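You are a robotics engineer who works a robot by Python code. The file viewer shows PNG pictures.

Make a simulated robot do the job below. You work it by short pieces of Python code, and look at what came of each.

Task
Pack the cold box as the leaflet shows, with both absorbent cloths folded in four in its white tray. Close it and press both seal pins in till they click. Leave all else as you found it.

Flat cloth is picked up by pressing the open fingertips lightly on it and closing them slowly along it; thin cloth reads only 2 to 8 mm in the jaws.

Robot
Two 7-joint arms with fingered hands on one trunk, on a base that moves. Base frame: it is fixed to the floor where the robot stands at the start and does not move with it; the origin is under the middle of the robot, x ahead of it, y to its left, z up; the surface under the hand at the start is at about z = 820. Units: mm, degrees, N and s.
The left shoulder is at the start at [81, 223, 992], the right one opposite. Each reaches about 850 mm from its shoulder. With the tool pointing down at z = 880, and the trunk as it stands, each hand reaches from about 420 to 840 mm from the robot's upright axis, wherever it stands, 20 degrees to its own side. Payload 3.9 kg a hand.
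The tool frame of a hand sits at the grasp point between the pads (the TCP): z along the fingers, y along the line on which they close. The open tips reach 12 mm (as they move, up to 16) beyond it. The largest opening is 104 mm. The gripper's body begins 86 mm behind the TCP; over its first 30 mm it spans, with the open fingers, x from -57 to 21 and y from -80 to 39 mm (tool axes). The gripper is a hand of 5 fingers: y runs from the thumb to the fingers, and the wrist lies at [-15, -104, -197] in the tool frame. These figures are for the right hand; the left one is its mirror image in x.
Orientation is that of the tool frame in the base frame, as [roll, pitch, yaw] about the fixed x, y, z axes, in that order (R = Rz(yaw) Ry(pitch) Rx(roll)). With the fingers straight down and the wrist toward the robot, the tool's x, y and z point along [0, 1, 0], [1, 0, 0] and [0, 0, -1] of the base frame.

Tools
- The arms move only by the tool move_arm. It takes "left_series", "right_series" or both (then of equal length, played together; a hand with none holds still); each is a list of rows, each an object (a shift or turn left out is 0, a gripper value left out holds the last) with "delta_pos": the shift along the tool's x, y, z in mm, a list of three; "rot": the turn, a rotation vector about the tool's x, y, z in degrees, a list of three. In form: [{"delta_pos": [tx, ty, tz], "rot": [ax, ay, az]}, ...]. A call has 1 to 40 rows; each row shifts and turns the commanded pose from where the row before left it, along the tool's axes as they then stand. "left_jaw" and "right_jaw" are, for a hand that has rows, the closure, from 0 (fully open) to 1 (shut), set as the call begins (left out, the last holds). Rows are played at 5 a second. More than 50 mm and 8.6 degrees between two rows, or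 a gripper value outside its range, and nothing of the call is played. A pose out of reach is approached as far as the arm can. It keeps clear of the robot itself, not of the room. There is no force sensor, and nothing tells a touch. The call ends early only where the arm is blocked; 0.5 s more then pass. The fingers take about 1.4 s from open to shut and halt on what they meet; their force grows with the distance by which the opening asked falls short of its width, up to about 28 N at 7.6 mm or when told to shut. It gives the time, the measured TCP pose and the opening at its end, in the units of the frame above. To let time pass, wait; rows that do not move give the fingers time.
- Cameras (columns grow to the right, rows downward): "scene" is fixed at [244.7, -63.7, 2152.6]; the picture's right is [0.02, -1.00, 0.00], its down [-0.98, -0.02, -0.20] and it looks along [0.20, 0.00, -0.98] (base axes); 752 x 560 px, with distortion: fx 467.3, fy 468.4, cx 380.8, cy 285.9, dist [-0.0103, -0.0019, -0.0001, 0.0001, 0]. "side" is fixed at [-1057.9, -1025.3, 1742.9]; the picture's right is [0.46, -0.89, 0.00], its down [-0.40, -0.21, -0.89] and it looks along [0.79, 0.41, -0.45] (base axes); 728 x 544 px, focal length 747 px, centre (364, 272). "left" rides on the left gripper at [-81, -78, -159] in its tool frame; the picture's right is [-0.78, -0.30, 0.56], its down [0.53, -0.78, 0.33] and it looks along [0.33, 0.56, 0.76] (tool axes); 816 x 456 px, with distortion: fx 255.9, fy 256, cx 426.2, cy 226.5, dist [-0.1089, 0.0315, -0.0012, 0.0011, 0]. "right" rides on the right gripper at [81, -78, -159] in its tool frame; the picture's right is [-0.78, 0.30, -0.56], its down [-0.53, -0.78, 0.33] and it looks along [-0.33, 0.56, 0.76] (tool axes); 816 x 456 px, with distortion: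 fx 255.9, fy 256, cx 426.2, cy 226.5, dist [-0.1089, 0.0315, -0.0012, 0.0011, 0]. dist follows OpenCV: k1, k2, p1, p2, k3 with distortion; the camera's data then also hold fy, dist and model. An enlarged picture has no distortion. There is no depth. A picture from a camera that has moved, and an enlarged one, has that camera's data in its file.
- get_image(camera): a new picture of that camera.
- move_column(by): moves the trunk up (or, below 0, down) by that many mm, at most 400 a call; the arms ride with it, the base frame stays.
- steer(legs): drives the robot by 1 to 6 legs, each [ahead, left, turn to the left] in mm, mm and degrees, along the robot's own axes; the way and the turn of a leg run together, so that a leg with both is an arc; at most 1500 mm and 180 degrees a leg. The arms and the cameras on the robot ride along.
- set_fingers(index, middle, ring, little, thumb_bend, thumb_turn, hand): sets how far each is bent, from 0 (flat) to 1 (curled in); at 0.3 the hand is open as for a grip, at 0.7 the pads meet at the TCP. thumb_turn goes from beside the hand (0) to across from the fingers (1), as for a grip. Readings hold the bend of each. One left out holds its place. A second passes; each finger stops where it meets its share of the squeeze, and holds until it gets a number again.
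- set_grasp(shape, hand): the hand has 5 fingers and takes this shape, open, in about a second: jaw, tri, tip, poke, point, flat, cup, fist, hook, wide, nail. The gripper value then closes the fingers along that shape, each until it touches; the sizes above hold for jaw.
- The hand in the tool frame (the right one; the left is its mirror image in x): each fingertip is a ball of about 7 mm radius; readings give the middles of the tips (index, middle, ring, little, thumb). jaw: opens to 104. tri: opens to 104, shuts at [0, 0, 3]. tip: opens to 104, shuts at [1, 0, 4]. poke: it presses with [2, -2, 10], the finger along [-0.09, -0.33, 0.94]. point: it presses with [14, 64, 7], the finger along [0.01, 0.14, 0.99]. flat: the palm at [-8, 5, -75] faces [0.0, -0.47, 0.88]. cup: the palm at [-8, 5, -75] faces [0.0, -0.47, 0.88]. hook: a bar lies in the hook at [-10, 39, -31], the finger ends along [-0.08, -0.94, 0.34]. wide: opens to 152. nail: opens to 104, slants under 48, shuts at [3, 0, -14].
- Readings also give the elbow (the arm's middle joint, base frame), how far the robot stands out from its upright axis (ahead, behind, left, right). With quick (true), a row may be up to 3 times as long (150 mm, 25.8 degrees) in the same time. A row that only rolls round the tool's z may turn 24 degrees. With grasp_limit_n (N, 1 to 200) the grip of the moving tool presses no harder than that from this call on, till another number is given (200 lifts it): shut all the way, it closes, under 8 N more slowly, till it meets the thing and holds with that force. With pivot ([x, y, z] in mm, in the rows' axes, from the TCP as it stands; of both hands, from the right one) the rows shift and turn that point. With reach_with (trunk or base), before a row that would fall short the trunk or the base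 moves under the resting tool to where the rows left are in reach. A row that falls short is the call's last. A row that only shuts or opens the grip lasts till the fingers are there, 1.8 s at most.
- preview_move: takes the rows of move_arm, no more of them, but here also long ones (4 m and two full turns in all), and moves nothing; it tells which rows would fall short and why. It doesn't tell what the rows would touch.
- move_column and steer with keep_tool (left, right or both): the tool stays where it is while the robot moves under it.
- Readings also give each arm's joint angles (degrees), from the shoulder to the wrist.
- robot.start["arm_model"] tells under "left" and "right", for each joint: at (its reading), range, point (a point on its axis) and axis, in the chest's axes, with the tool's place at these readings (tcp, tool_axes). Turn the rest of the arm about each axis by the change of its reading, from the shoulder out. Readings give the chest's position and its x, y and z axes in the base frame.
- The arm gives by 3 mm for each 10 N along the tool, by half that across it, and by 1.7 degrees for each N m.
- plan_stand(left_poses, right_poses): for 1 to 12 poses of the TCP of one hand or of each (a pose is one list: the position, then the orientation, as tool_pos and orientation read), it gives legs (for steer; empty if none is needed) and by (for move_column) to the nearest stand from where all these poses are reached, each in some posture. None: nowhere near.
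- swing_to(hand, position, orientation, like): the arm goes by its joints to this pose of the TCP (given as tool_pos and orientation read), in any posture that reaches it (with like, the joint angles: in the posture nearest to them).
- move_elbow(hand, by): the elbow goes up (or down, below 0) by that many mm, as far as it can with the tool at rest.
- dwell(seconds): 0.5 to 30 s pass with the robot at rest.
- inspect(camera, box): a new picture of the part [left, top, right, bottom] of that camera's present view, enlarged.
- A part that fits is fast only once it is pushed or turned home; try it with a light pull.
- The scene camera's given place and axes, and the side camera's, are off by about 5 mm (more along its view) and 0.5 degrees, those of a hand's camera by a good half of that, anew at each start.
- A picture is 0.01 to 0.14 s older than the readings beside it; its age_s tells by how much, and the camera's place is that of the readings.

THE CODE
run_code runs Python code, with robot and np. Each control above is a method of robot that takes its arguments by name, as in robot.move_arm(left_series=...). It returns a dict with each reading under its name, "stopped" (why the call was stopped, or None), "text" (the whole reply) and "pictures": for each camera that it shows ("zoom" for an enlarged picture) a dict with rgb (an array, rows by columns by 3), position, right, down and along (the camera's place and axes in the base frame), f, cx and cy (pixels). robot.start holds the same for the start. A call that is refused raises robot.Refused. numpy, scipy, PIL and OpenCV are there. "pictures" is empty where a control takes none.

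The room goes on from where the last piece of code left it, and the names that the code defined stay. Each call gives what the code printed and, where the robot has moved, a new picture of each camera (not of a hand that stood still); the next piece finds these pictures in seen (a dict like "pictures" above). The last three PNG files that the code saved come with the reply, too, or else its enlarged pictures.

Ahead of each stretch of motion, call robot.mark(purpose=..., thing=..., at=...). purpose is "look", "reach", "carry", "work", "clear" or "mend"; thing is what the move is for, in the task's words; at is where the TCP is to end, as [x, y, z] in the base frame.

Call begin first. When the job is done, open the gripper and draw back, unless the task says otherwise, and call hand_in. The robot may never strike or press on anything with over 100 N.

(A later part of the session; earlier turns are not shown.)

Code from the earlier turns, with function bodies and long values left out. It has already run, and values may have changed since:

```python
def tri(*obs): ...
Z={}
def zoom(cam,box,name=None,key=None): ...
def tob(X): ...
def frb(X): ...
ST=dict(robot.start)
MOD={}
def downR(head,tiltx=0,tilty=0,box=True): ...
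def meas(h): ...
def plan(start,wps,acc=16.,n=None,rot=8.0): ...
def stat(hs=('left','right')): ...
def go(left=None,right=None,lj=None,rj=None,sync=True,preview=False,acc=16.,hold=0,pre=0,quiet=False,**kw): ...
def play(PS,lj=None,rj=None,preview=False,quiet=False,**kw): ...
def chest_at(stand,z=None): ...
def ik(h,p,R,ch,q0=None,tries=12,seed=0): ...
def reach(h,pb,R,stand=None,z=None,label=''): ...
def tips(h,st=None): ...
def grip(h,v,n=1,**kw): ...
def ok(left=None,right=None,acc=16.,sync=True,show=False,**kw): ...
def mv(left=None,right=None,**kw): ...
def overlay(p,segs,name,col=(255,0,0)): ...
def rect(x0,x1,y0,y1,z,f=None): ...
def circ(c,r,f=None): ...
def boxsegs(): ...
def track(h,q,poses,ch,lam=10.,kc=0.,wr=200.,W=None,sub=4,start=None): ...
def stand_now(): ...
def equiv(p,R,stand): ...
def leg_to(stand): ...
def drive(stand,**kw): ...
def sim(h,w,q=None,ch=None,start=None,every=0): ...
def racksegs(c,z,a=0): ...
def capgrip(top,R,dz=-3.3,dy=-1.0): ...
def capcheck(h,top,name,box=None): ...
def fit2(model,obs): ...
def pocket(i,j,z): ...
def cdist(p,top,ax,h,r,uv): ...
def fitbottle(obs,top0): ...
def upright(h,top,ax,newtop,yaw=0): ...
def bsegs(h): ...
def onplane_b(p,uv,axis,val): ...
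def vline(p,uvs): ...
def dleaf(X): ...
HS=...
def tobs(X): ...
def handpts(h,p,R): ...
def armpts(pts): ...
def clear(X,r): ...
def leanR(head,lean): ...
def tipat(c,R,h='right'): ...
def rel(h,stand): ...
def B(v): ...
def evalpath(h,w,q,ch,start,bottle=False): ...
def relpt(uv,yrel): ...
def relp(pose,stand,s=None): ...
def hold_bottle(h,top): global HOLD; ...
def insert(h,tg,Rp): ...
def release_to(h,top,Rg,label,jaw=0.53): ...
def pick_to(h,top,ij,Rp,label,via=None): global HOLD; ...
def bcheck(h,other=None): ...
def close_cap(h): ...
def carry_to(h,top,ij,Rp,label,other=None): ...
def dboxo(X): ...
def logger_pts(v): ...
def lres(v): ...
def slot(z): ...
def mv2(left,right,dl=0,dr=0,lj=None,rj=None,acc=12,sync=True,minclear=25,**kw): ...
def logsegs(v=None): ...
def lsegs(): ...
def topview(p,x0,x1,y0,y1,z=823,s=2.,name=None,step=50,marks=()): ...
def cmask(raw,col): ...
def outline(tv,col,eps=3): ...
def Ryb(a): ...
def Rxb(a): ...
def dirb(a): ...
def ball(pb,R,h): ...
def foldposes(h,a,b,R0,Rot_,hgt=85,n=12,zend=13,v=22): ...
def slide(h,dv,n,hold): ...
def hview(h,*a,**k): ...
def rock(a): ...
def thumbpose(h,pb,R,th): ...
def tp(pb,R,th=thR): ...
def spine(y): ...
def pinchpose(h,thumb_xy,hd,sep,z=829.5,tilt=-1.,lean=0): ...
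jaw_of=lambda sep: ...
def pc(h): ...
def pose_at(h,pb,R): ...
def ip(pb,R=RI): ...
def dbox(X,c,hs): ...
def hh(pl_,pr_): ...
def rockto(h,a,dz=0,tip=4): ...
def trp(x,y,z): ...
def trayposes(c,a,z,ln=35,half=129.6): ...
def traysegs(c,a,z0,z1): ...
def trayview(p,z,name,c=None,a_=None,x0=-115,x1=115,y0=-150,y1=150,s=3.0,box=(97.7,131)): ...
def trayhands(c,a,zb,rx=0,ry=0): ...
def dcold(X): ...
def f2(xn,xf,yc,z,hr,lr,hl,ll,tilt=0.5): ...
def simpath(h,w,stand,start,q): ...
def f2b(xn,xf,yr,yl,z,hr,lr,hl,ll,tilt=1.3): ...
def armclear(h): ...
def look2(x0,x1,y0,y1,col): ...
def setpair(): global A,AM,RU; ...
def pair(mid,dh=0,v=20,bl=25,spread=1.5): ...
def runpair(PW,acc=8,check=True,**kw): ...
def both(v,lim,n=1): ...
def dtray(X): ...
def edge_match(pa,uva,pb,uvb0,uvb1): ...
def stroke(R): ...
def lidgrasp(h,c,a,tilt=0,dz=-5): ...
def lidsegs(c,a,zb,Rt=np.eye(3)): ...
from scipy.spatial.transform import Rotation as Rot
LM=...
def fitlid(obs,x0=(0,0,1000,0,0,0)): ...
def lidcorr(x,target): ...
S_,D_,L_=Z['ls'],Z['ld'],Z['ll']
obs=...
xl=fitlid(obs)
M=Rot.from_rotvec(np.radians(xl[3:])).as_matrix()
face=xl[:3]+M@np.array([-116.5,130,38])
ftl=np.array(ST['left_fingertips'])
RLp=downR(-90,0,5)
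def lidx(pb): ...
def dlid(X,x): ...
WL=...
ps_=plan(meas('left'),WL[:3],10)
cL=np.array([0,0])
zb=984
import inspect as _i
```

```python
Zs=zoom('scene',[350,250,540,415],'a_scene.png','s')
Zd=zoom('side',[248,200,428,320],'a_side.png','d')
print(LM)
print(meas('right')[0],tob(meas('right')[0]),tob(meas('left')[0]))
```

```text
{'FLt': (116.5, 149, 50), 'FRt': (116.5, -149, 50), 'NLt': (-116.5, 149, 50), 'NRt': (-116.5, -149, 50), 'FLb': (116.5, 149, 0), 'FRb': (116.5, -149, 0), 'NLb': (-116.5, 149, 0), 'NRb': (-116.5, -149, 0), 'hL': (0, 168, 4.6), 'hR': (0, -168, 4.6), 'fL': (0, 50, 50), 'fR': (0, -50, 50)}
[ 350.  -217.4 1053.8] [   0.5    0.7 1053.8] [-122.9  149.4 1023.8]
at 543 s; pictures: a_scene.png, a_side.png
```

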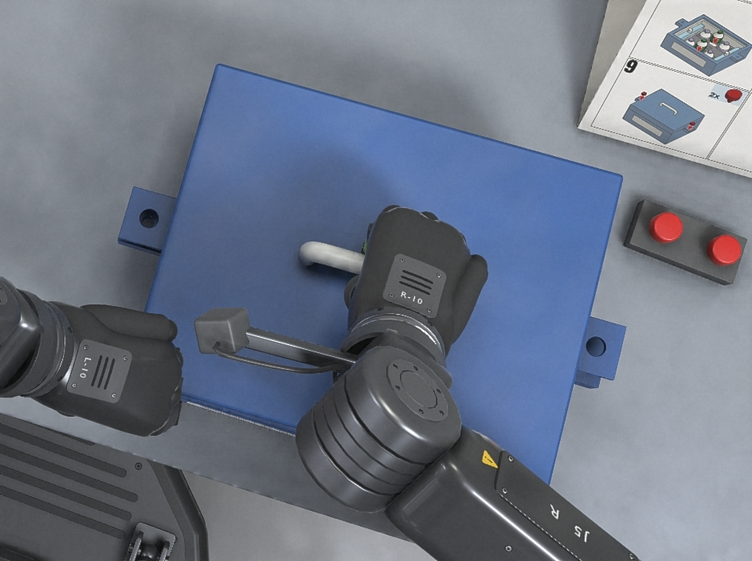

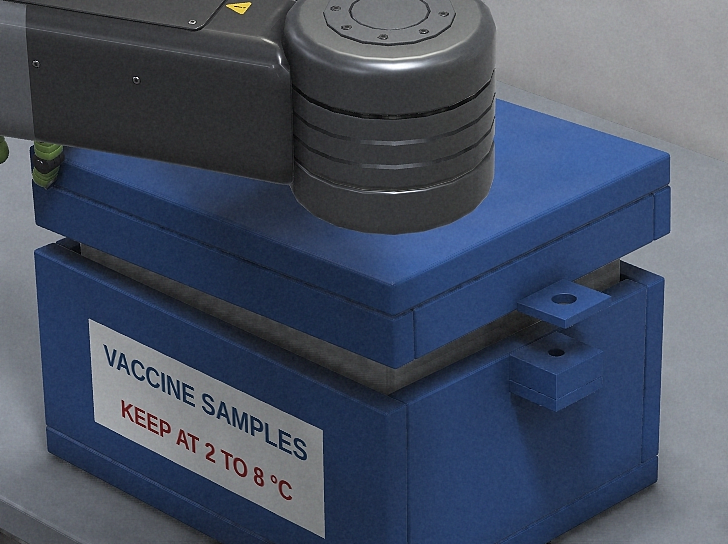

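```python
x=fitlid([(Zs,'FLt',(218,64)),(Zs,'FRt',(622,176)),(Zs,'hL',(149.5,218)),(Zs,'hR',(596,346.5)),(Zd,'hR',(564,298)),(Zd,'NRt',(392,283)),(Zd,'FRt',(670,153)),(Zd,'NRb',(396,369)),(Zd,'FRb',(670,233)),(Zd,'NLb',(35,224))],x0=(0,0,984,0,0,0))
Rt=Rot.from_rotvec(np.radians(x[3:])).as_matrix()
overlay(Zs,lidsegs(x[:2],0,x[2],Rt),'o1.png');overlay(Zd,lidsegs(x[:2],0,x[2],Rt),'o2.png')
for k in ['FLb','FRb','NLb','NRb','hL','hR']: print(k,(x[:3]+Rt@np.array(LM[k])).round(1))
print(tob(tips('left')[0]))
```

```text
lid [  2.4  -1.2 985.1  -1.8  -0.    0.9] res [0.5 0.7 0.5 0.1 0.5 0.4 0.4 0.7 0.6 0.6]
FLb [116.7 149.5 980.6]
FRb [ 121.2 -148.4  989.8]
NLb [-116.3  145.9  980.4]
NRb [-111.8 -151.9  989.6]
hL [ -0.1 166.8 984.5]
hR [   5.  -169.   994.9]
[-123.   127.6 1019.2]
at 543 s; pictures: o1.png, o2.png
```

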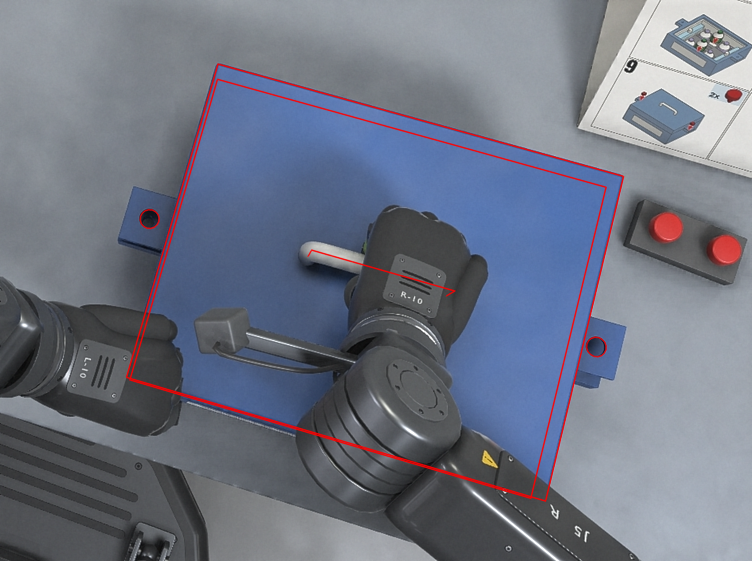

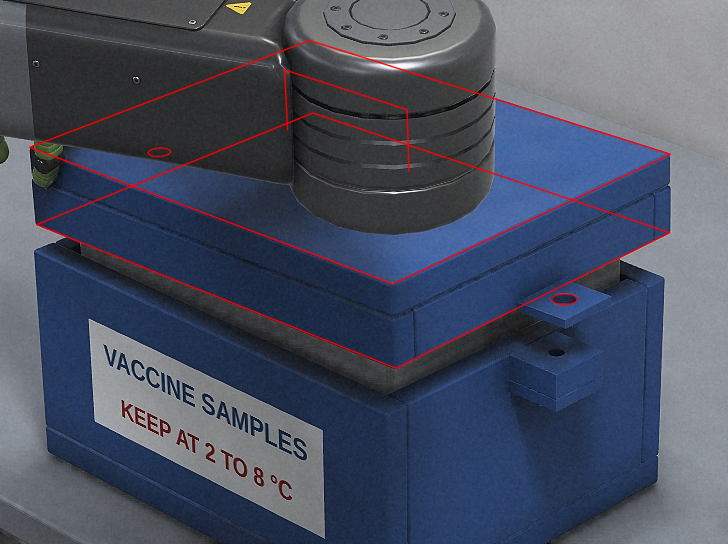

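```python
robot.mark(purpose='carry',thing='lid',at=[float(v) for v in frb([0,0,1032]).round(0)])
p,R=meas('right')
mv(right=[(p+B([-2.7,0.9,1.0]),R,3)],hold=1)
Zs=zoom('scene',[350,250,540,415],'a_scene.png','s')
Zd=zoom('side',[248,200,428,320],'a_side.png','d')
```

```text
right base [ 347.7 -214.9 1054.9] box [  -2.4    2.5 1054.9] ori [179.3   1.2  68.4] | off cmd [0.  0.9 0.1] 0.1 deg | w 0.0 tri [0.7, 0.73, 1.0, 1.0, 0.72, 1.0] 
   q [83.8, 66.0, -77.2, 138.1, 56.5, -86.9, 73.3] elbow(box) [-235.5 -270.1 1217. ]
t 544.6 robot(box) [-375.   250.1] -2.9 chest [33.4, 133.8, 1230.4] stopped None
at 545 s; pictures: scene, side, a_scene.png, a_side.png
```

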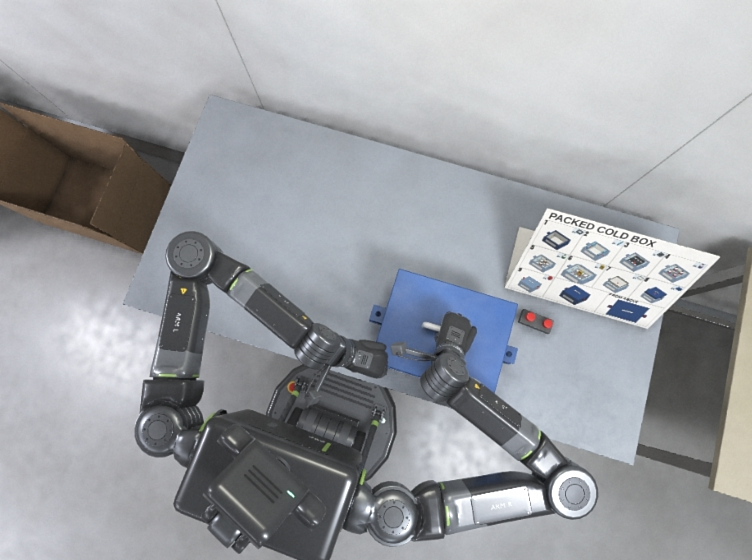

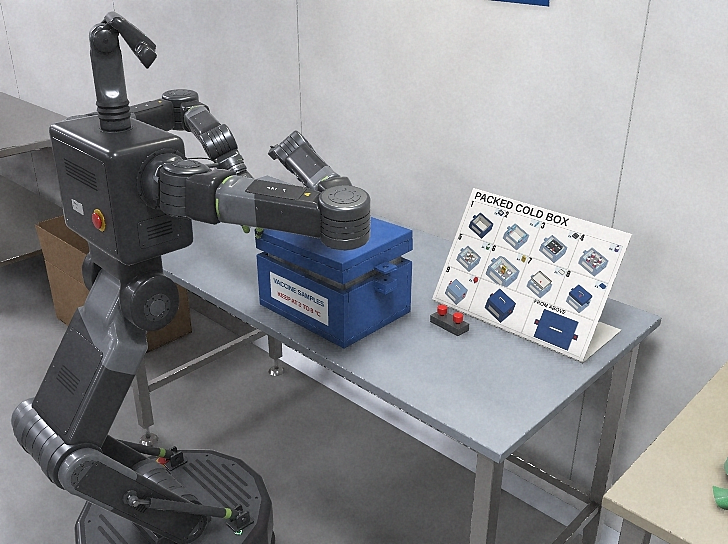

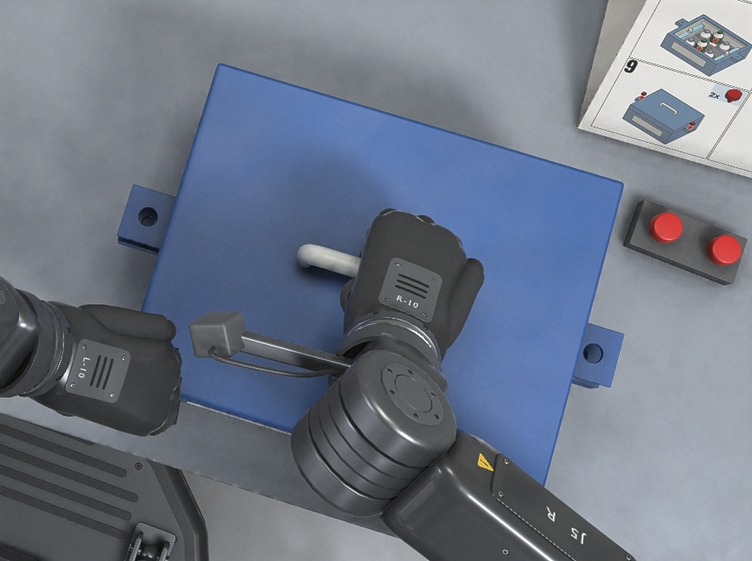

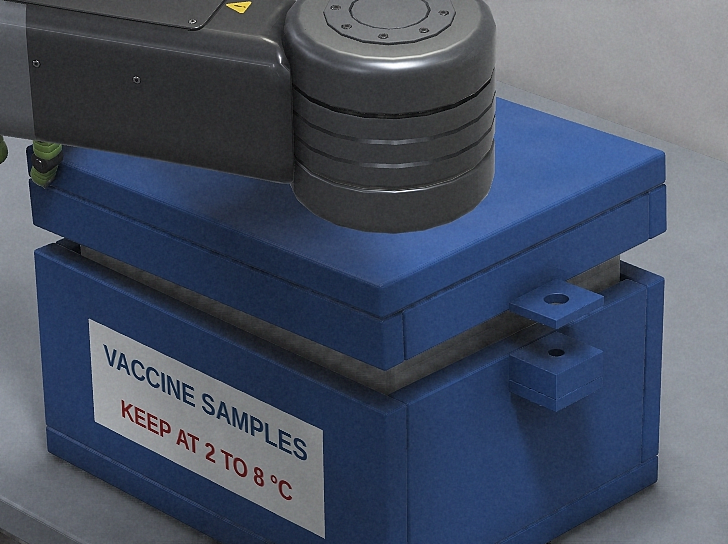

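```python
x=fitlid([(Zs,'FLt',(219,63.5)),(Zs,'FRt',(624,184)),(Zs,'hL',(148,216.5)),(Zs,'hR',(593.5,353.5)),(Zd,'hR',(556.5,298)),(Zd,'NRt',(381,283)),(Zd,'FRt',(666,153)),(Zd,'NRb',(385,370)),(Zd,'FRb',(666,232)),(Zd,'NLb',(33,223))],x0=(0,0,984,0,0,0))
Rt=Rot.from_rotvec(np.radians(x[3:])).as_matrix()
for k in ['FLb','FRb','NLb','NRb','hL','hR']: print(k,(x[:3]+Rt@np.array(LM[k])).round(1))
print(tob(tips('left')[0]))
```

```text
lid [  0.1  -0.4 986.2  -1.9  -0.5  -0.2] res [0.2 0.5 0.5 0.  0.6 0.6 0.2 0.9 0.3 0.3]
FLb [117.2 148.1 982.3]
FRb [ 116.  -149.7  992.4]
NLb [-115.8  148.9  980.1]
NRb [-117.  -148.9  990.2]
hL [  0.7 167.6 985.2]
hR [  -0.6 -168.2  996.5]
[-122.4  129.1 1020.8]
at 545 s; pictures: none, as the robot has not moved
```

```python
p,R=meas('right');pl,Rl=meas('left')
mv(left=[(pl+B([0,0,-17]),Rl,5)],right=[(p+B([0,-0.4,-17]),R,5)],hold=1)
Zs=zoom('scene',[350,250,540,415],'a_scene.png','s')
Zd=zoom('side',[248,200,428,320],'a_side.png','d')
```

```text
left base [ 273.   -40.3 1007.2] box [-122.7  149.5 1007.2] ori [180.   -4.8 -16.1] | off cmd [ 0.5 -0.2  0.6] 0.0 deg | w 31.0 tip [0.58, 0.93, 0.95, 0.96, 0.58, 1.0] 
   q [88.6, 18.6, -93.6, 127.5, 65.8, -55.5, 26.7] elbow(box) [ -31.9  544.5 1219. ]
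right base [ 347.6 -215.6 1037.8] box [  -2.3    1.8 1037.8] ori [179.3   1.2  68.5] | off cmd [ 0.  -0.3 -0.1] 0.1 deg | w 0.0 tri [0.7, 0.73, 1.0, 1.0, 0.72, 1.0] 
   q [81.3, 66.3, -78.5, 138.2, 53.1, -85.3, 73.9] elbow(box) [-237.5 -270.7 1211. ]
t 546.2 robot(box) [-375.   250.1] -2.9 chest [33.2, 133.8, 1230.4] stopped None
at 546 s; pictures: scene, right, left, side, a_scene.png, a_side.png
```

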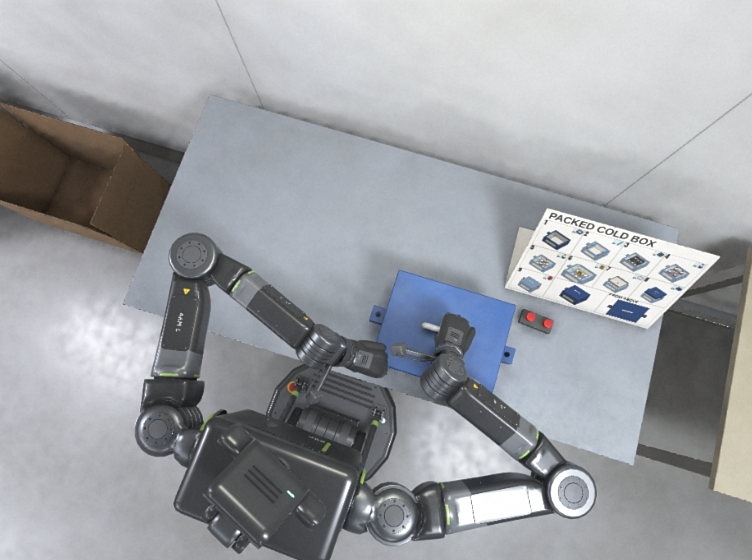

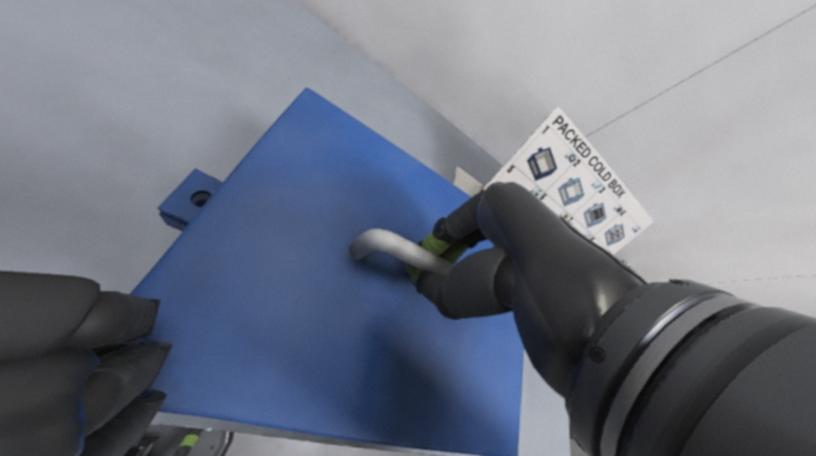

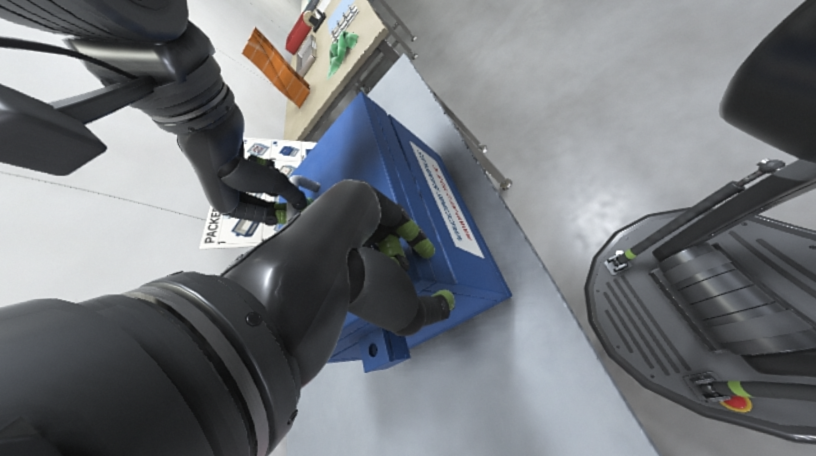

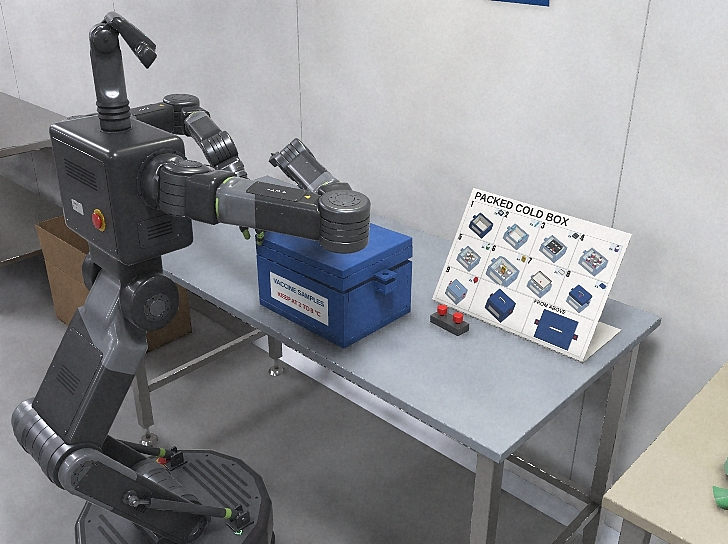

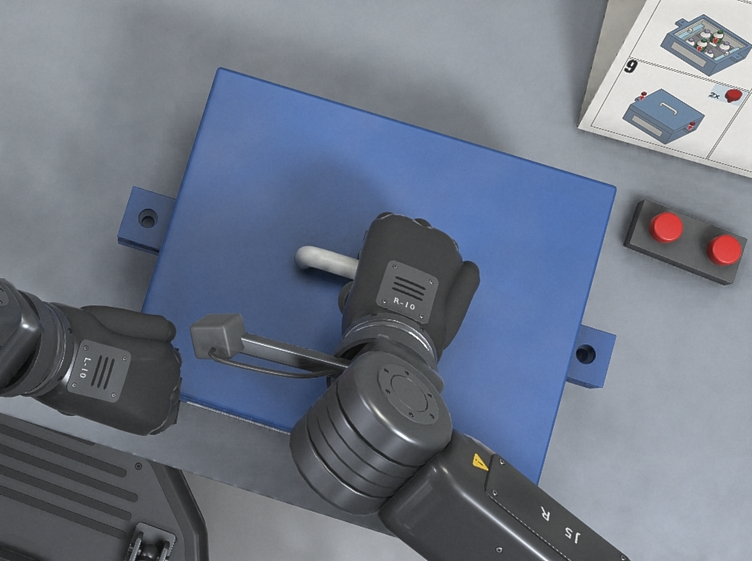

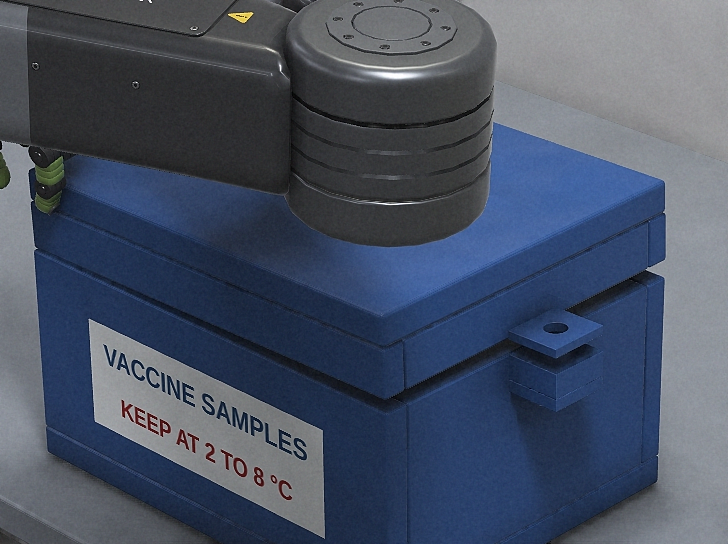

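```python
x=fitlid([(Zs,'FLt',(218.5,68)),(Zs,'FRt',(616.5,186)),(Zs,'hL',(147.5,218)),(Zs,'hR',(586,354.5)),(Zd,'hR',(555,327.5)),(Zd,'NRt',(380,316)),(Zd,'FRt',(665,181)),(Zd,'NRb',(384,400)),(Zd,'FRb',(666,259)),(Zd,'NLb',(34.5,247))],x0=(0,0,970,0,0,0))
Rt=Rot.from_rotvec(np.radians(x[3:])).as_matrix()
for k in ['FLb','FRb','NLb','NRb','hL','hR']: print(k,(x[:3]+Rt@np.array(LM[k])).round(1))
pt,Rt_=lidcorr(x,[0,-0.2,962]);print(tob(pt),tob(meas('right')[0]))
```

```text
lid [  0.7   0.3 969.   -1.5  -0.8  -0.3] res [0.5 0.7 0.4 0.4 0.5 0.3 0.3 0.5 1.  0.5]
FLb [118.  148.7 966.9]
FRb [ 116.3 -149.2  974.5]
NLb [-115.   149.9  963.5]
NRb [-116.7 -148.   971. ]
hL [  1.5 168.4 969.3]
hR [  -0.3 -167.5  977.9]
[  -1.9   -0.5 1030.9] [  -2.3    1.8 1037.8]
at 546 s; pictures: none, as the robot has not moved
```

```python
p,R=meas('right');pl,Rl=meas('left')
tgt=frb([-2.4,-0.4,1029.3])
mv(left=[(pl+B([-0.4,0,-2]),Rl,3)],right=[(p+B([-0.3,-0.2,-2.5]),R,3,1),(tgt,Rt_,3)],hold=1)
Zs=zoom('scene',[350,250,540,415],'a_scene.png','s')
Zd=zoom('side',[248,200,428,320],'a_side.png','d')
```

```text
left base [ 272.7  -40.1 1005.1] box [-123.   149.6 1005.1] ori [180.   -4.8 -16.1] | off cmd [ 0.1  0.1 -0.1] 0.0 deg | w 31.2 tip [0.58, 0.93, 0.95, 0.96, 0.58, 1.0] 
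   q [88.4, 18.4, -93.8, 127.4, 65.4, -55.4, 26.8] elbow(box) [ -32.5  543.3 1217. ]
right base [ 347.  -217.1 1031.8] box [  -2.5    0.2 1031.8] ori [179.9  -0.2  68.8] | off cmd [0.1 0.6 2.5] 0.4 deg | w 0.0 tri [0.7, 0.73, 1.0, 1.0, 0.72, 1.0] 
   q [80.0, 67.8, -78.5, 137.7, 53.3, -82.4, 73.0] elbow(box) [-245.8 -274.1 1209. ]
t 547.6 robot(box) [-375.   250.2] -2.9 chest [33.0, 134.6, 1230.5] stopped None
at 548 s; pictures: scene, right, side, a_scene.png, a_side.png
```

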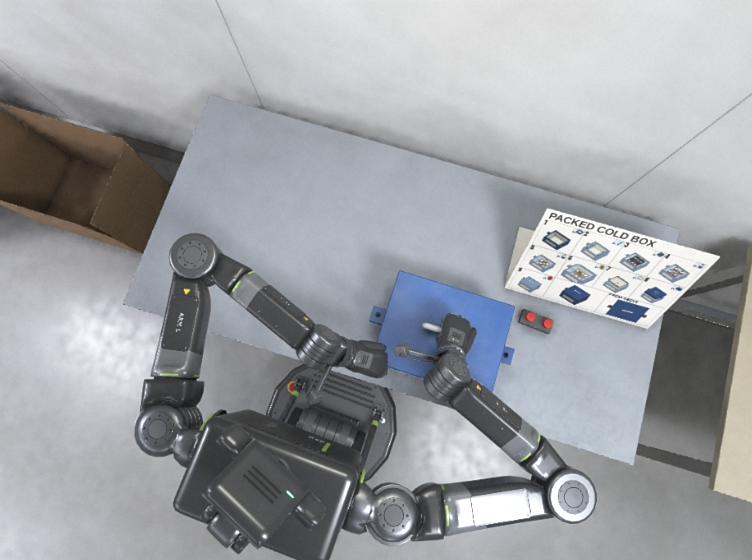

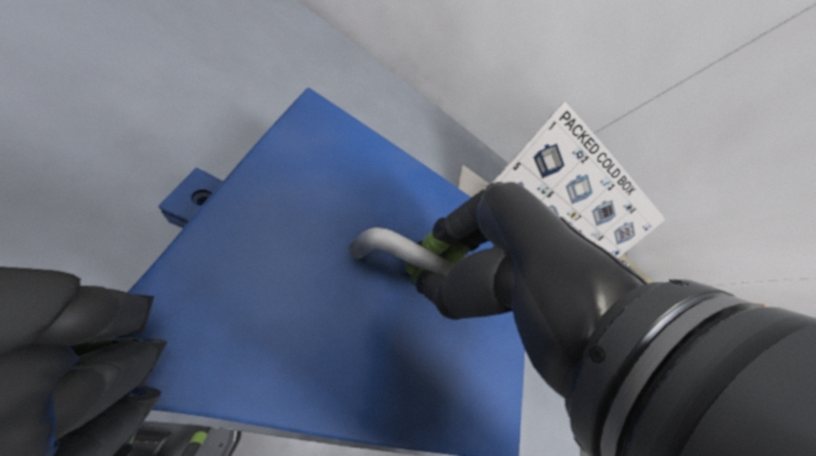

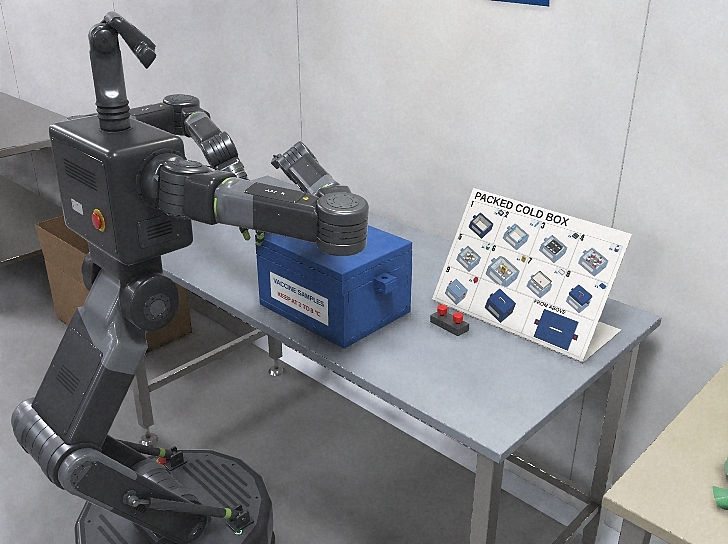

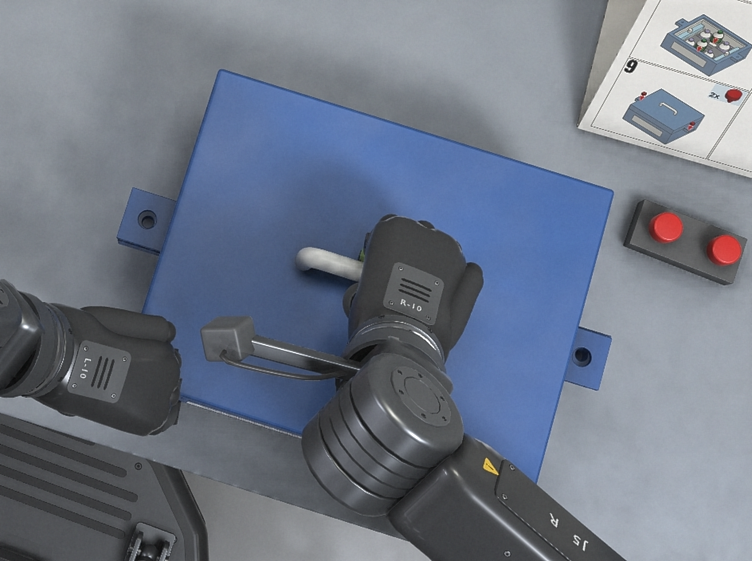

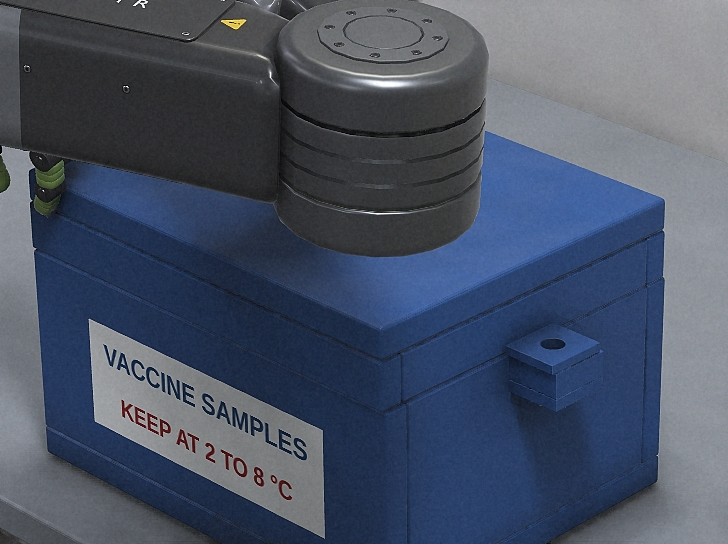

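```python
x=fitlid([(Zs,'FLt',(219.5,69)),(Zs,'FRt',(613.5,190)),(Zs,'hL',(147.5,219.5)),(Zs,'hR',(583,357)),(Zd,'hR',(553,343.5)),(Zd,'NRt',(379,331)),(Zd,'FRt',(664.5,199)),(Zd,'NRb',(382,413)),(Zd,'FRb',(665,278)),(Zd,'NLb',(33.5,248))],x0=(0,0,962,0,0,0))
Rt=Rot.from_rotvec(np.radians(x[3:])).as_matrix()
for k in ['hL','hR']: print(k,(x[:3]+Rt@np.array(LM[k])).round(1))
ZL=zoom('scene',[372,291,412,321],'eL.png');ZR=zoom('scene',[478,325,518,355],'eR.png')
ZH=zoom('right',[150,160,250,235],'eH.png')
```

```text
lid [ -0.4   0.4 963.   -0.1  -0.1  -0.5] res [0.4 0.7 0.1 0.9 0.8 1.  0.4 0.3 1.7 0.5]
hL [  1.  168.4 967.2]
hR [  -1.9 -167.5  968. ]
at 548 s; pictures: eL.png, eR.png, eH.png
```

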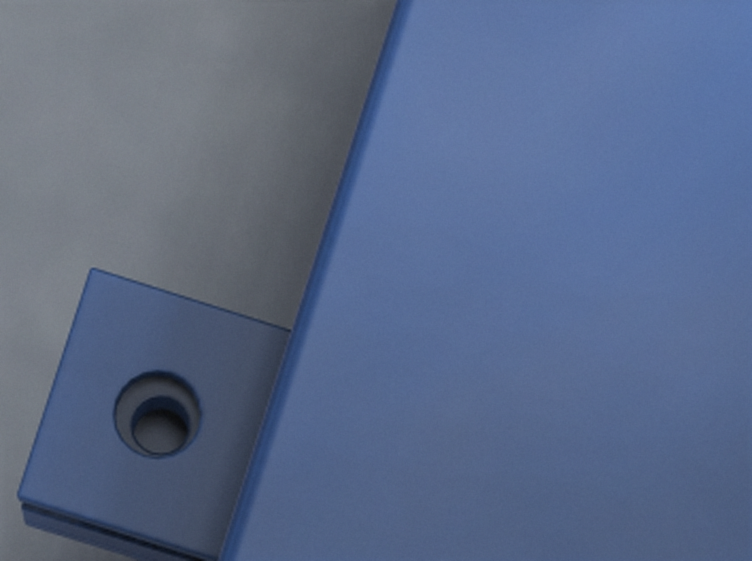

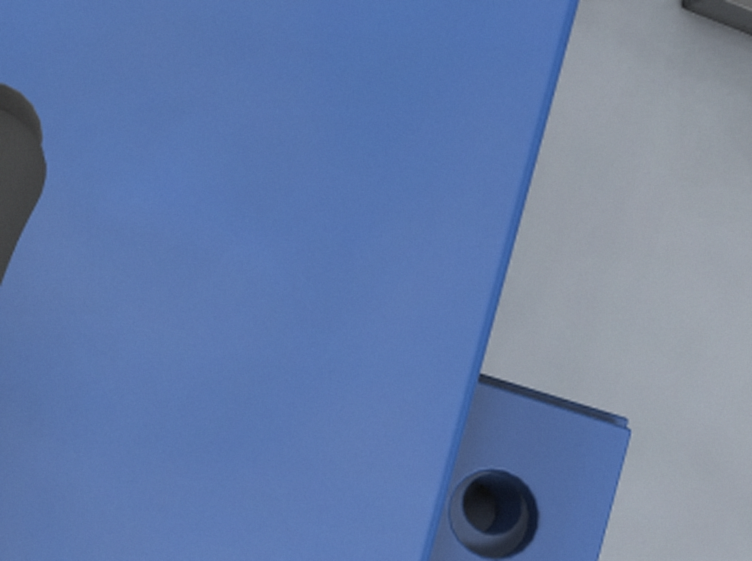

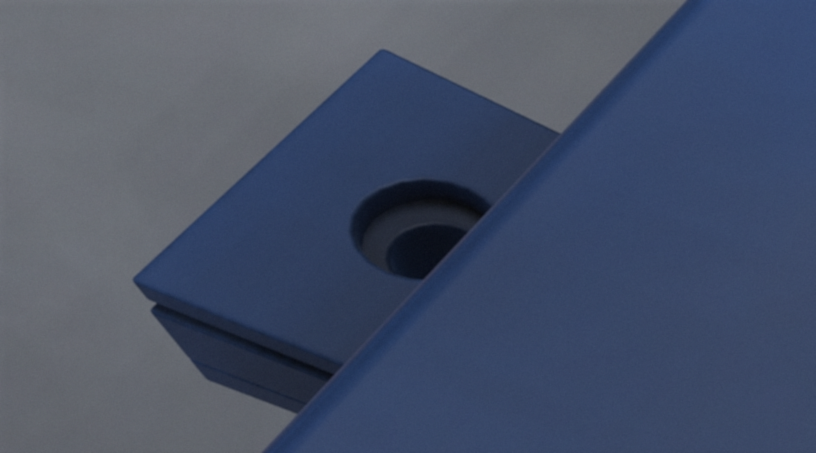

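```python
print(ST['left_fingertips'],ST['right_fingertips'])
Zp=zoom('side',[420,290,480,335],'p_side.png','p')
Zq=zoom('scene',[512,300,562,338],'p_scene.png','q')
Zl=zoom('side',[432,255,532,330],'p_leaf.png')
```

```text
[[-0.1, 22.3, 3.5], [9.2, -4.0, -47.4], [24.3, -7.1, -54.3], [37.7, -8.5, -61.7], [0.0, -22.4, 3.1]] [[9.4, 4.3, 4.1], [-10.5, -2.7, 0.1], [-25.1, -4.9, -65.1], [-36.8, -5.1, -70.3], [0.9, -0.6, 0.4]]
at 548 s; pictures: p_side.png, p_scene.png, p_leaf.png
```

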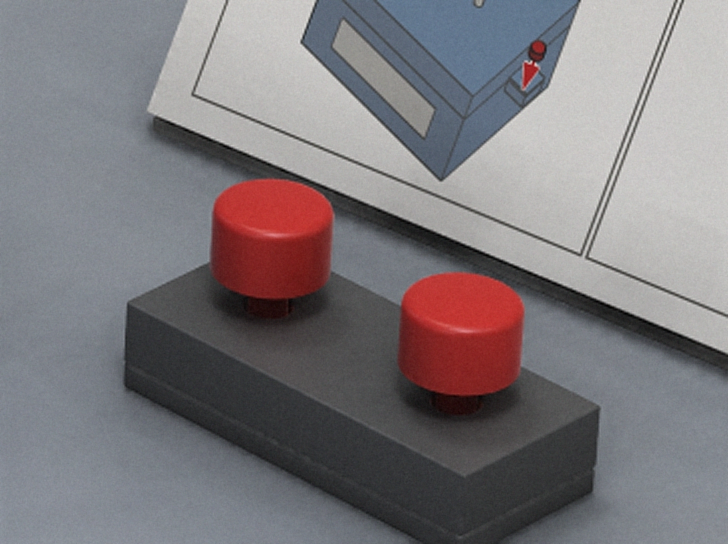

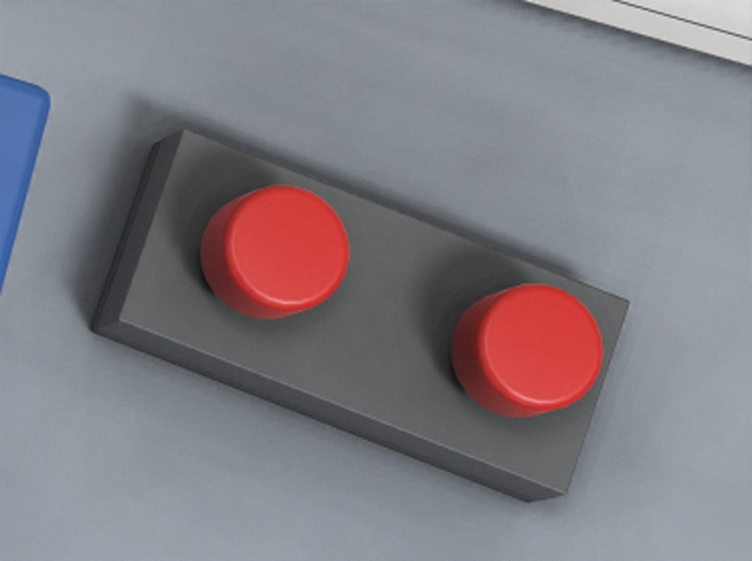

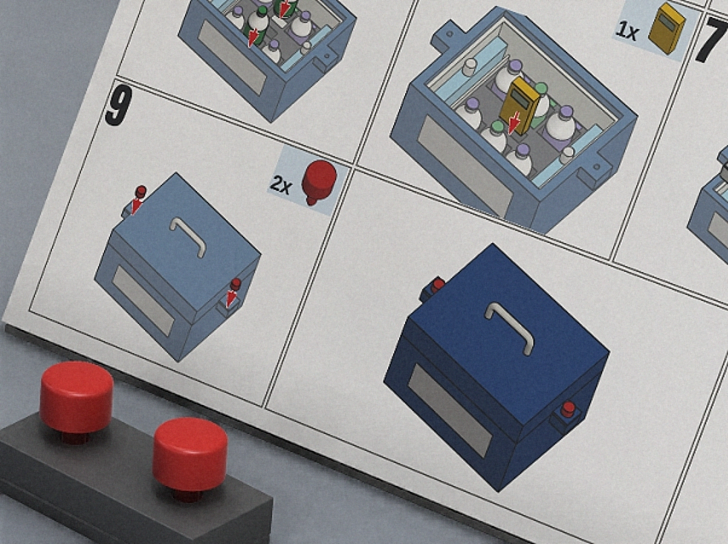

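```python
def circ(c,r,z,n=25): return [frb([c[0]+r*np.cos(t),c[1]+r*np.sin(t),z]) for t in np.linspace(0,2*np.pi,n)]
for nm,us,uq in[('pin1',(272.5,207.5),(287.5,246)),('pin2',(462,302),(540.5,345.5)),('hNR',(465,476),(567,493)),('hNL',(126,302),(119,321)),('hFR',(600,407),(629,301))]:
    X,e=tri((Zp,us),(Zq,uq));print(nm,tob(X).round(1),e.round(1),'side px/mm',Zp['f']/((X-Zp['position'])@Zp['along']),'scene px/mm',Zq['f']/((X-Zq['position'])@Zq['along']))
print(HS)
Zl=zoom('side',[466,272,484,286],'p_leaf.png')
```

```text
pin1 [ 133.1 -234.3  862.8] [0.2 0.2] side px/mm 5.061410767118374 scene px/mm 5.3250060081895745
pin2 [ 128.9 -284.1  862.8] [0.1 0.1] side px/mm 5.158090439463624 scene px/mm 5.34024215927989
hNR [ 107.7 -302.4  840.3] [0.1 0.1] side px/mm 5.202297052760419 scene px/mm 5.270721379058294
hNL [ 114.4 -213.2  840.5] [0.1 0.1] side px/mm 5.030448433442725 scene px/mm 5.245796594145281
hFR [ 147.1 -305.5  840. ] [0.1 0.1] side px/mm 5.132429094670736 scene px/mm 5.240656856188988
[[   1.   33.    4.    8.]
 [   6.   42.  -40.   12.]
 [  12.   22.  -80.   15.]
 [ -45.   12.  -85.   15.]
 [ -12.   32.  -35.   12.]
 [ -45.   25.  -40.   12.]
 [   0.  -34.    3.    8.]
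 [   0.  -40.  -25.   12.]
 [   3.  -45.  -60.   18.]
 [   5.  -48.  -95.   22.]
 [ -15.  -15. -105.   40.]
 [ -15.  -60. -138.   43.]
 [ -15. -104. -197.   55.]
 [  81.  -78. -159.   28.]
 [  40.  -85. -168.   16.]]
at 548 s; pictures: p_leaf.png
```

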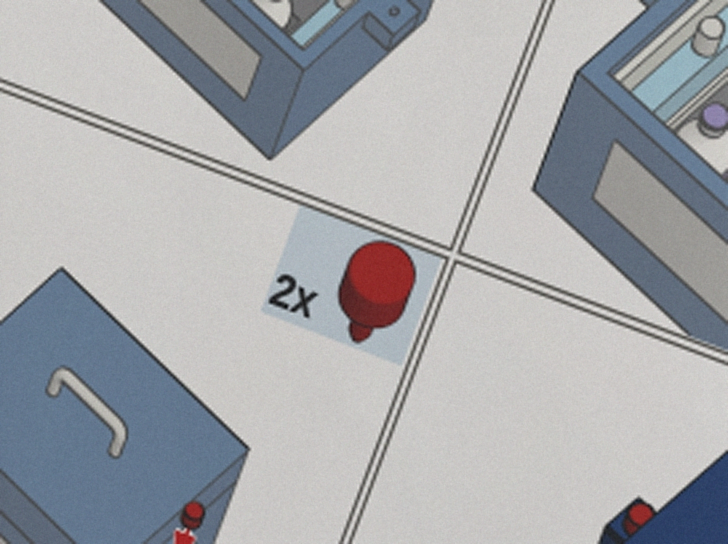

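```python
def dall(X): return np.minimum.reduce([dbox(X,(0,0,917),(116.5,149,96)),dbox(X,(0,0,954.5),(21,188,13)),dbox(X,(0,0,1036),(8,58,23))])
def hclear(h,pb,R,lab=''):
    X,r=handpts(h,frb(pb),R);d=dall(X)-r;print('   ',lab,'clear',d.round().astype(int))
for lab,pb,hd,ti,le in [('pick1',(133.1,-234.3,861),0,0,15),('pick1',(133.1,-234.3,861),-10,0,15),('earR',(0,-168,981),0,0,15),('earR',(0,-168,981),0,0,20),
   ('earL',(0,168,981),0,0,-25),('earL',(0,168,981),0,0,-20),('earL',(0,168,981),15,0,-20),('earL',(0,168,981),25,0,-20),('earL',(0,168,981),15,-10,-20),('earL',(0,168,981),15,-15,-15),('earL',(0,168,981),20,-20,-10),
   ('pick2',(128.9,-284.1,861),30,0,-20),('pick2',(128.9,-284.1,861),45,0,-20),('pick2',(128.9,-284.1,861),30,-15,-15)]:
    R=downR(hd,ti,le);reach('right',pb,R,label=f'{lab} {hd} {ti} {le}');hclear('right',pb,R)
print(MOD['right']['rng'])
Za=zoom('left',[190,110,330,240],'h1.png');Zb=zoom('right',[0,240,240,456],'h2.png')
```

```text
pick1 0 0 15 right 12 q [ 43.  62. -51.  66.  95. -43. -10.] elbow [-264. -259. 1116.] wrist [  28. -300. 1048.] wrist/chest [ 456. -531. -178.] ez [ 997. 1134.]
     clear [ 89  95  87 138 105 133  77  80  74  70  87  69  83  25  72]
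pick1 -10 0 15 right 12 q [ 41.  64. -52.  72.  82. -38.  11.] elbow [-275. -265. 1121.] wrist [  19. -281. 1048.] wrist/chest [ 446. -512. -178.] ez [ 984. 1136.]
     clear [ 94 101  90 138 108 134  71  73  68  62  84  56  67  14  62]
earR 0 0 15 right 12 q [ 28.  96. -44. 113.  91. -33.  21.] elbow [-386. -299. 1257.] wrist [-105. -234. 1168.] wrist/chest [ 319. -470.  -59.] ez [ 952. 1283.]
     clear [  8  13  41  78  28  41   9  13  23  50  49  76 121 112 127]
earR 0 0 20 right 12 q [ 40.  96. -56. 110. 101. -33.  12.] elbow [-390. -299. 1250.] wrist [-105. -250. 1161.] wrist/chest [ 320. -486.  -66.] ez [ 952. 1277.]
     clear [  8  16  44  78  30  39   9  16  27  53  52  80 124 117 129]
earL 0 0 -25 right 10 q [  87.   16. -100.  121.   48. -111.   90.] elbow [ -58.  -59. 1209.] wrist [-104.  238. 1166.] wrist/chest [298.   0. -61.] ez [ 936. 1209.]
     clear [  7  29  58  51  11  11   9  18  34  60  45  75 122 150 147]
earL 0 0 -20 right 10 q [  15.  -18.  -34.  123.  -44. -112.   -2.] elbow [-274.  133.  936.] wrist [-104.  221. 1171.] wrist/chest [299. -16. -56.] ez [ 935. 1161.]
     clear [  7  26  55  49   8   9   9  16  30  57  43  72 119 146 144]
earL 15 0 -20 right 11 q [  70.   25.  -83.  128.   32. -109.   65.] elbow [ -94. -106. 1125.] wrist [-115.  192. 1171.] wrist/chest [290. -45. -56.] ez [ 928. 1125.]
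     clear [  6  37  58  49  16   9   1   5  20  48  40  66 109 126 127]
earL 25 0 -20 right 12 q [  66.   29.  -79.  131.   30. -103.   54.] elbow [-109. -125. 1111.] wrist [-117.  172. 1171.] wrist/chest [288. -66. -56.] ez [ 925. 1111.]
     clear [  5  40  59  49  22   9  -4  -2  13  42  39  62 105 110 116]
earL 15 -10 -20 right 11 q [  7. -12. -34. 133. -33. -97.  -9.] elbow [-319.  103.  916.] wrist [-145.  184. 1150.] wrist/chest [260. -55. -77.] ez [ 915. 1103.]
     clear [ 11  36  57  49  16  13   1   4  13  38  35  52  90 113 111]
earL 15 -15 -15 right 11 q [  1. -13. -30. 136. -29. -89.  -9.] elbow [-347.  109.  914.] wrist [-156.  164. 1142.] wrist/chest [251. -75. -86.] ez [ 909. 1085.]
     clear [ 13  33  53  47  13  11   2   2   7  30  29  43  80 104 100]
earL 20 -20 -10 right 11 q [  3.  -1. -29. 140. -13. -85.  -1.] elbow [-342.   39.  904.] wrist [-162.  130. 1130.] wrist/chest [ 246. -110.  -98.] ez [ 904. 1063.]
     clear [15 32 48 43 12  9  0 -5 -5 19 23 35 71 86 85]
pick2 30 0 -20 right 12 q [ 41.  66. -52.  73.  82. -36. -41.] elbow [-281. -269. 1127.] wrist [  12. -290. 1052.] wrist/chest [ 439. -522. -174.] ez [ 976. 1181.]
     clear [118  93  76 129 113 143 145 129  99  78  79  66  77  -1  52]
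pick2 45 0 -20 right 11 q [ 34.  60. -34.  65.  92. -49. -72.] elbow [-275. -254. 1095.] wrist [  17. -320. 1051.] wrist/chest [ 446. -552. -174.] ez [ 993. 1236.]
     clear [110  84  77 124 105 135 152 139 111  92  83  83 101  33  81]
pick2 30 -15 -15 right 12 q [ 19.  57. -17.  68.  96. -39. -65.] elbow [-309. -248. 1065.] wrist [ -20. -328. 1022.] wrist/chest [ 409. -561. -204.] ez [ 976. 1188.]
     clear [118  98  91 145 119 151 144 135 107  89  85  83  95  20  72]
[[ -66.  170.]
 [ -23.  147.]
 [-147.  147.]
 [   2.  144.]
 [-164.  164.]
 [-115.  115.]
 [-172.  172.]]
at 548 s; pictures: h1.png, h2.png
```

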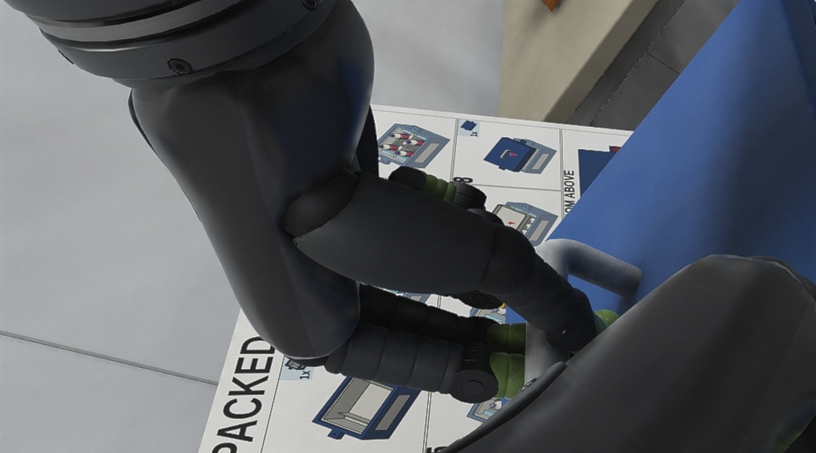

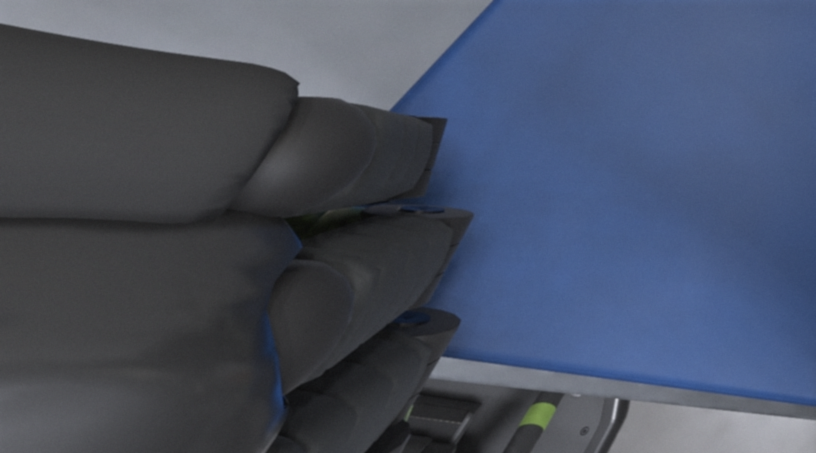

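```python
for sy in (250,330,400,450):
  for hd,ti,le in [(0,0,-20),(-10,0,-22),(0,-4,-22),(0,0,-12)]:
    reach('right',(0,168,981),downR(hd,ti,le),stand=(-375,sy,-2.9),label=f'{sy} {hd} {ti} {le}')
for hd,ti,le in [(0,0,-20),(-10,0,-22),(0,-4,-22),(0,0,-12),(0,0,0)]:hclear('right',(0,168,981),downR(hd,ti,le),str((hd,ti,le)))
```

```text
250 0 0 -20 right 10 q [  15.  -18.  -34.  123.  -43. -112.   -2.] elbow [-274.  133.  937.] wrist [-104.  221. 1171.] wrist/chest [299. -15. -59.] ez [ 935. 1158.]
250 -10 0 -22 right 10 q [  92.   14. -104.  117.   57. -109.  102.] elbow [ -57.  -48. 1238.] wrist [ -92.  245. 1170.] wrist/chest [310.   9. -60.] ez [ 944. 1238.]
250 0 -4 -22 right 10 q [  12.  -18.  -36.  124.  -47. -107.   -2.] elbow [-291.  134.  932.] wrist [-117.  228. 1162.] wrist/chest [286.  -9. -68.] ez [ 930. 1203.]
250 0 0 -12 right 11 q [  77.   25.  -89.  126.   41. -107.   87.] elbow [ -85. -108. 1165.] wrist [-104.  194. 1177.] wrist/chest [301. -42. -53.] ez [ 933. 1165.]
330 0 0 -20 right 10 q [  75.   36.  -87.  131.   38. -109.   77.] elbow [-118.  -81. 1160.] wrist [-104.  221. 1172.] wrist/chest [303. -95. -58.] ez [ 925. 1160.]
330 -10 0 -22 right 10 q [  82.   31.  -95.  126.   45. -113.   90.] elbow [ -96.  -57. 1190.] wrist [ -92.  245. 1170.] wrist/chest [314. -70. -60.] ez [ 930. 1190.]
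330 0 -4 -22 right 10 q [  11.  -11.  -25.  132.  -38. -106.   -9.] elbow [-292.  174.  920.] wrist [-117.  228. 1162.] wrist/chest [290. -89. -68.] ez [ 920. 1135.]
330 0 0 -12 right 11 q [  64.   40.  -75.  133.   35. -106.   72.] elbow [-148. -100. 1122.] wrist [-105.  194. 1177.] wrist/chest [ 305. -122.  -53.] ez [ 924. 1122.]
400 0 0 -20 right 10 q [  63.   50.  -74.  135.   32. -105.   63.] elbow [-184.  -69. 1133.] wrist [-104.  221. 1172.] wrist/chest [ 307. -165.  -58.] ez [ 920. 1133.]
400 -10 0 -22 right 10 q [  15.  -11.  -12.  131.  -39. -109.  -14.] elbow [-272.  240.  926.] wrist [ -92.  245. 1170.] wrist/chest [ 318. -140.  -60.] ez [ 923. 1150.]
400 0 -4 -22 right 10 q [  11.   -6.  -12.  136.  -28. -105.  -16.] elbow [-292.  211.  915.] wrist [-117.  228. 1162.] wrist/chest [ 294. -159.  -68.] ez [ 915. 1127.]
400 0 0 -12 right 11 q [ 56.  54. -65. 135.  35. -98.  62.] elbow [-211.  -84. 1123.] wrist [-104.  194. 1177.] wrist/chest [ 308. -192.  -53.] ez [ 922. 1129.]
450 0 0 -20 right 11 q [  47.   56.  -55.  135.   30. -101.   50.] elbow [-239.  -42. 1105.] wrist [-104.  221. 1171.] wrist/chest [ 309. -215.  -59.] ez [ 922. 1141.]
450 -10 0 -22 right 12 q [  63.   54.  -74.  133.   33. -107.   66.] elbow [-202.  -36. 1143.] wrist [ -92.  245. 1170.] wrist/chest [ 320. -190.  -60.] ez [ 922. 1143.]
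450 0 -4 -22 right 10 q [  25.   43.  -32.  137.   12. -107.   32.] elbow [-265.    8. 1015.] wrist [-117.  228. 1162.] wrist/chest [ 296. -209.  -68.] ez [ 914. 1134.]
450 0 0 -12 right 12 q [ 52.  64. -60. 135.  38. -89.  57.] elbow [-258.  -64. 1141.] wrist [-104.  194. 1177.] wrist/chest [ 311. -242.  -53.] ez [ 927. 1145.]
    (0, 0, -20) clear [  7  26  55  49   8   9   9  16  30  57  43  72 119 146 144]
    (-10, 0, -22) clear [  5  20  52  49   4  10   9  23  38  64  45  78 128 156 155]
    (0, -4, -22) clear [  9  28  57  50  10  12   7  16  30  56  43  69 113 145 141]
    (0, 0, -12) clear [  7  22  49  45   3   4   9  12  25  52  38  68 115 141 139]
    (0, 0, 0) clear [  7  14  42  38  -4  -4   9   7  18  45  33  63 110 134 132]
at 548 s; pictures: none, as the robot has not moved
```

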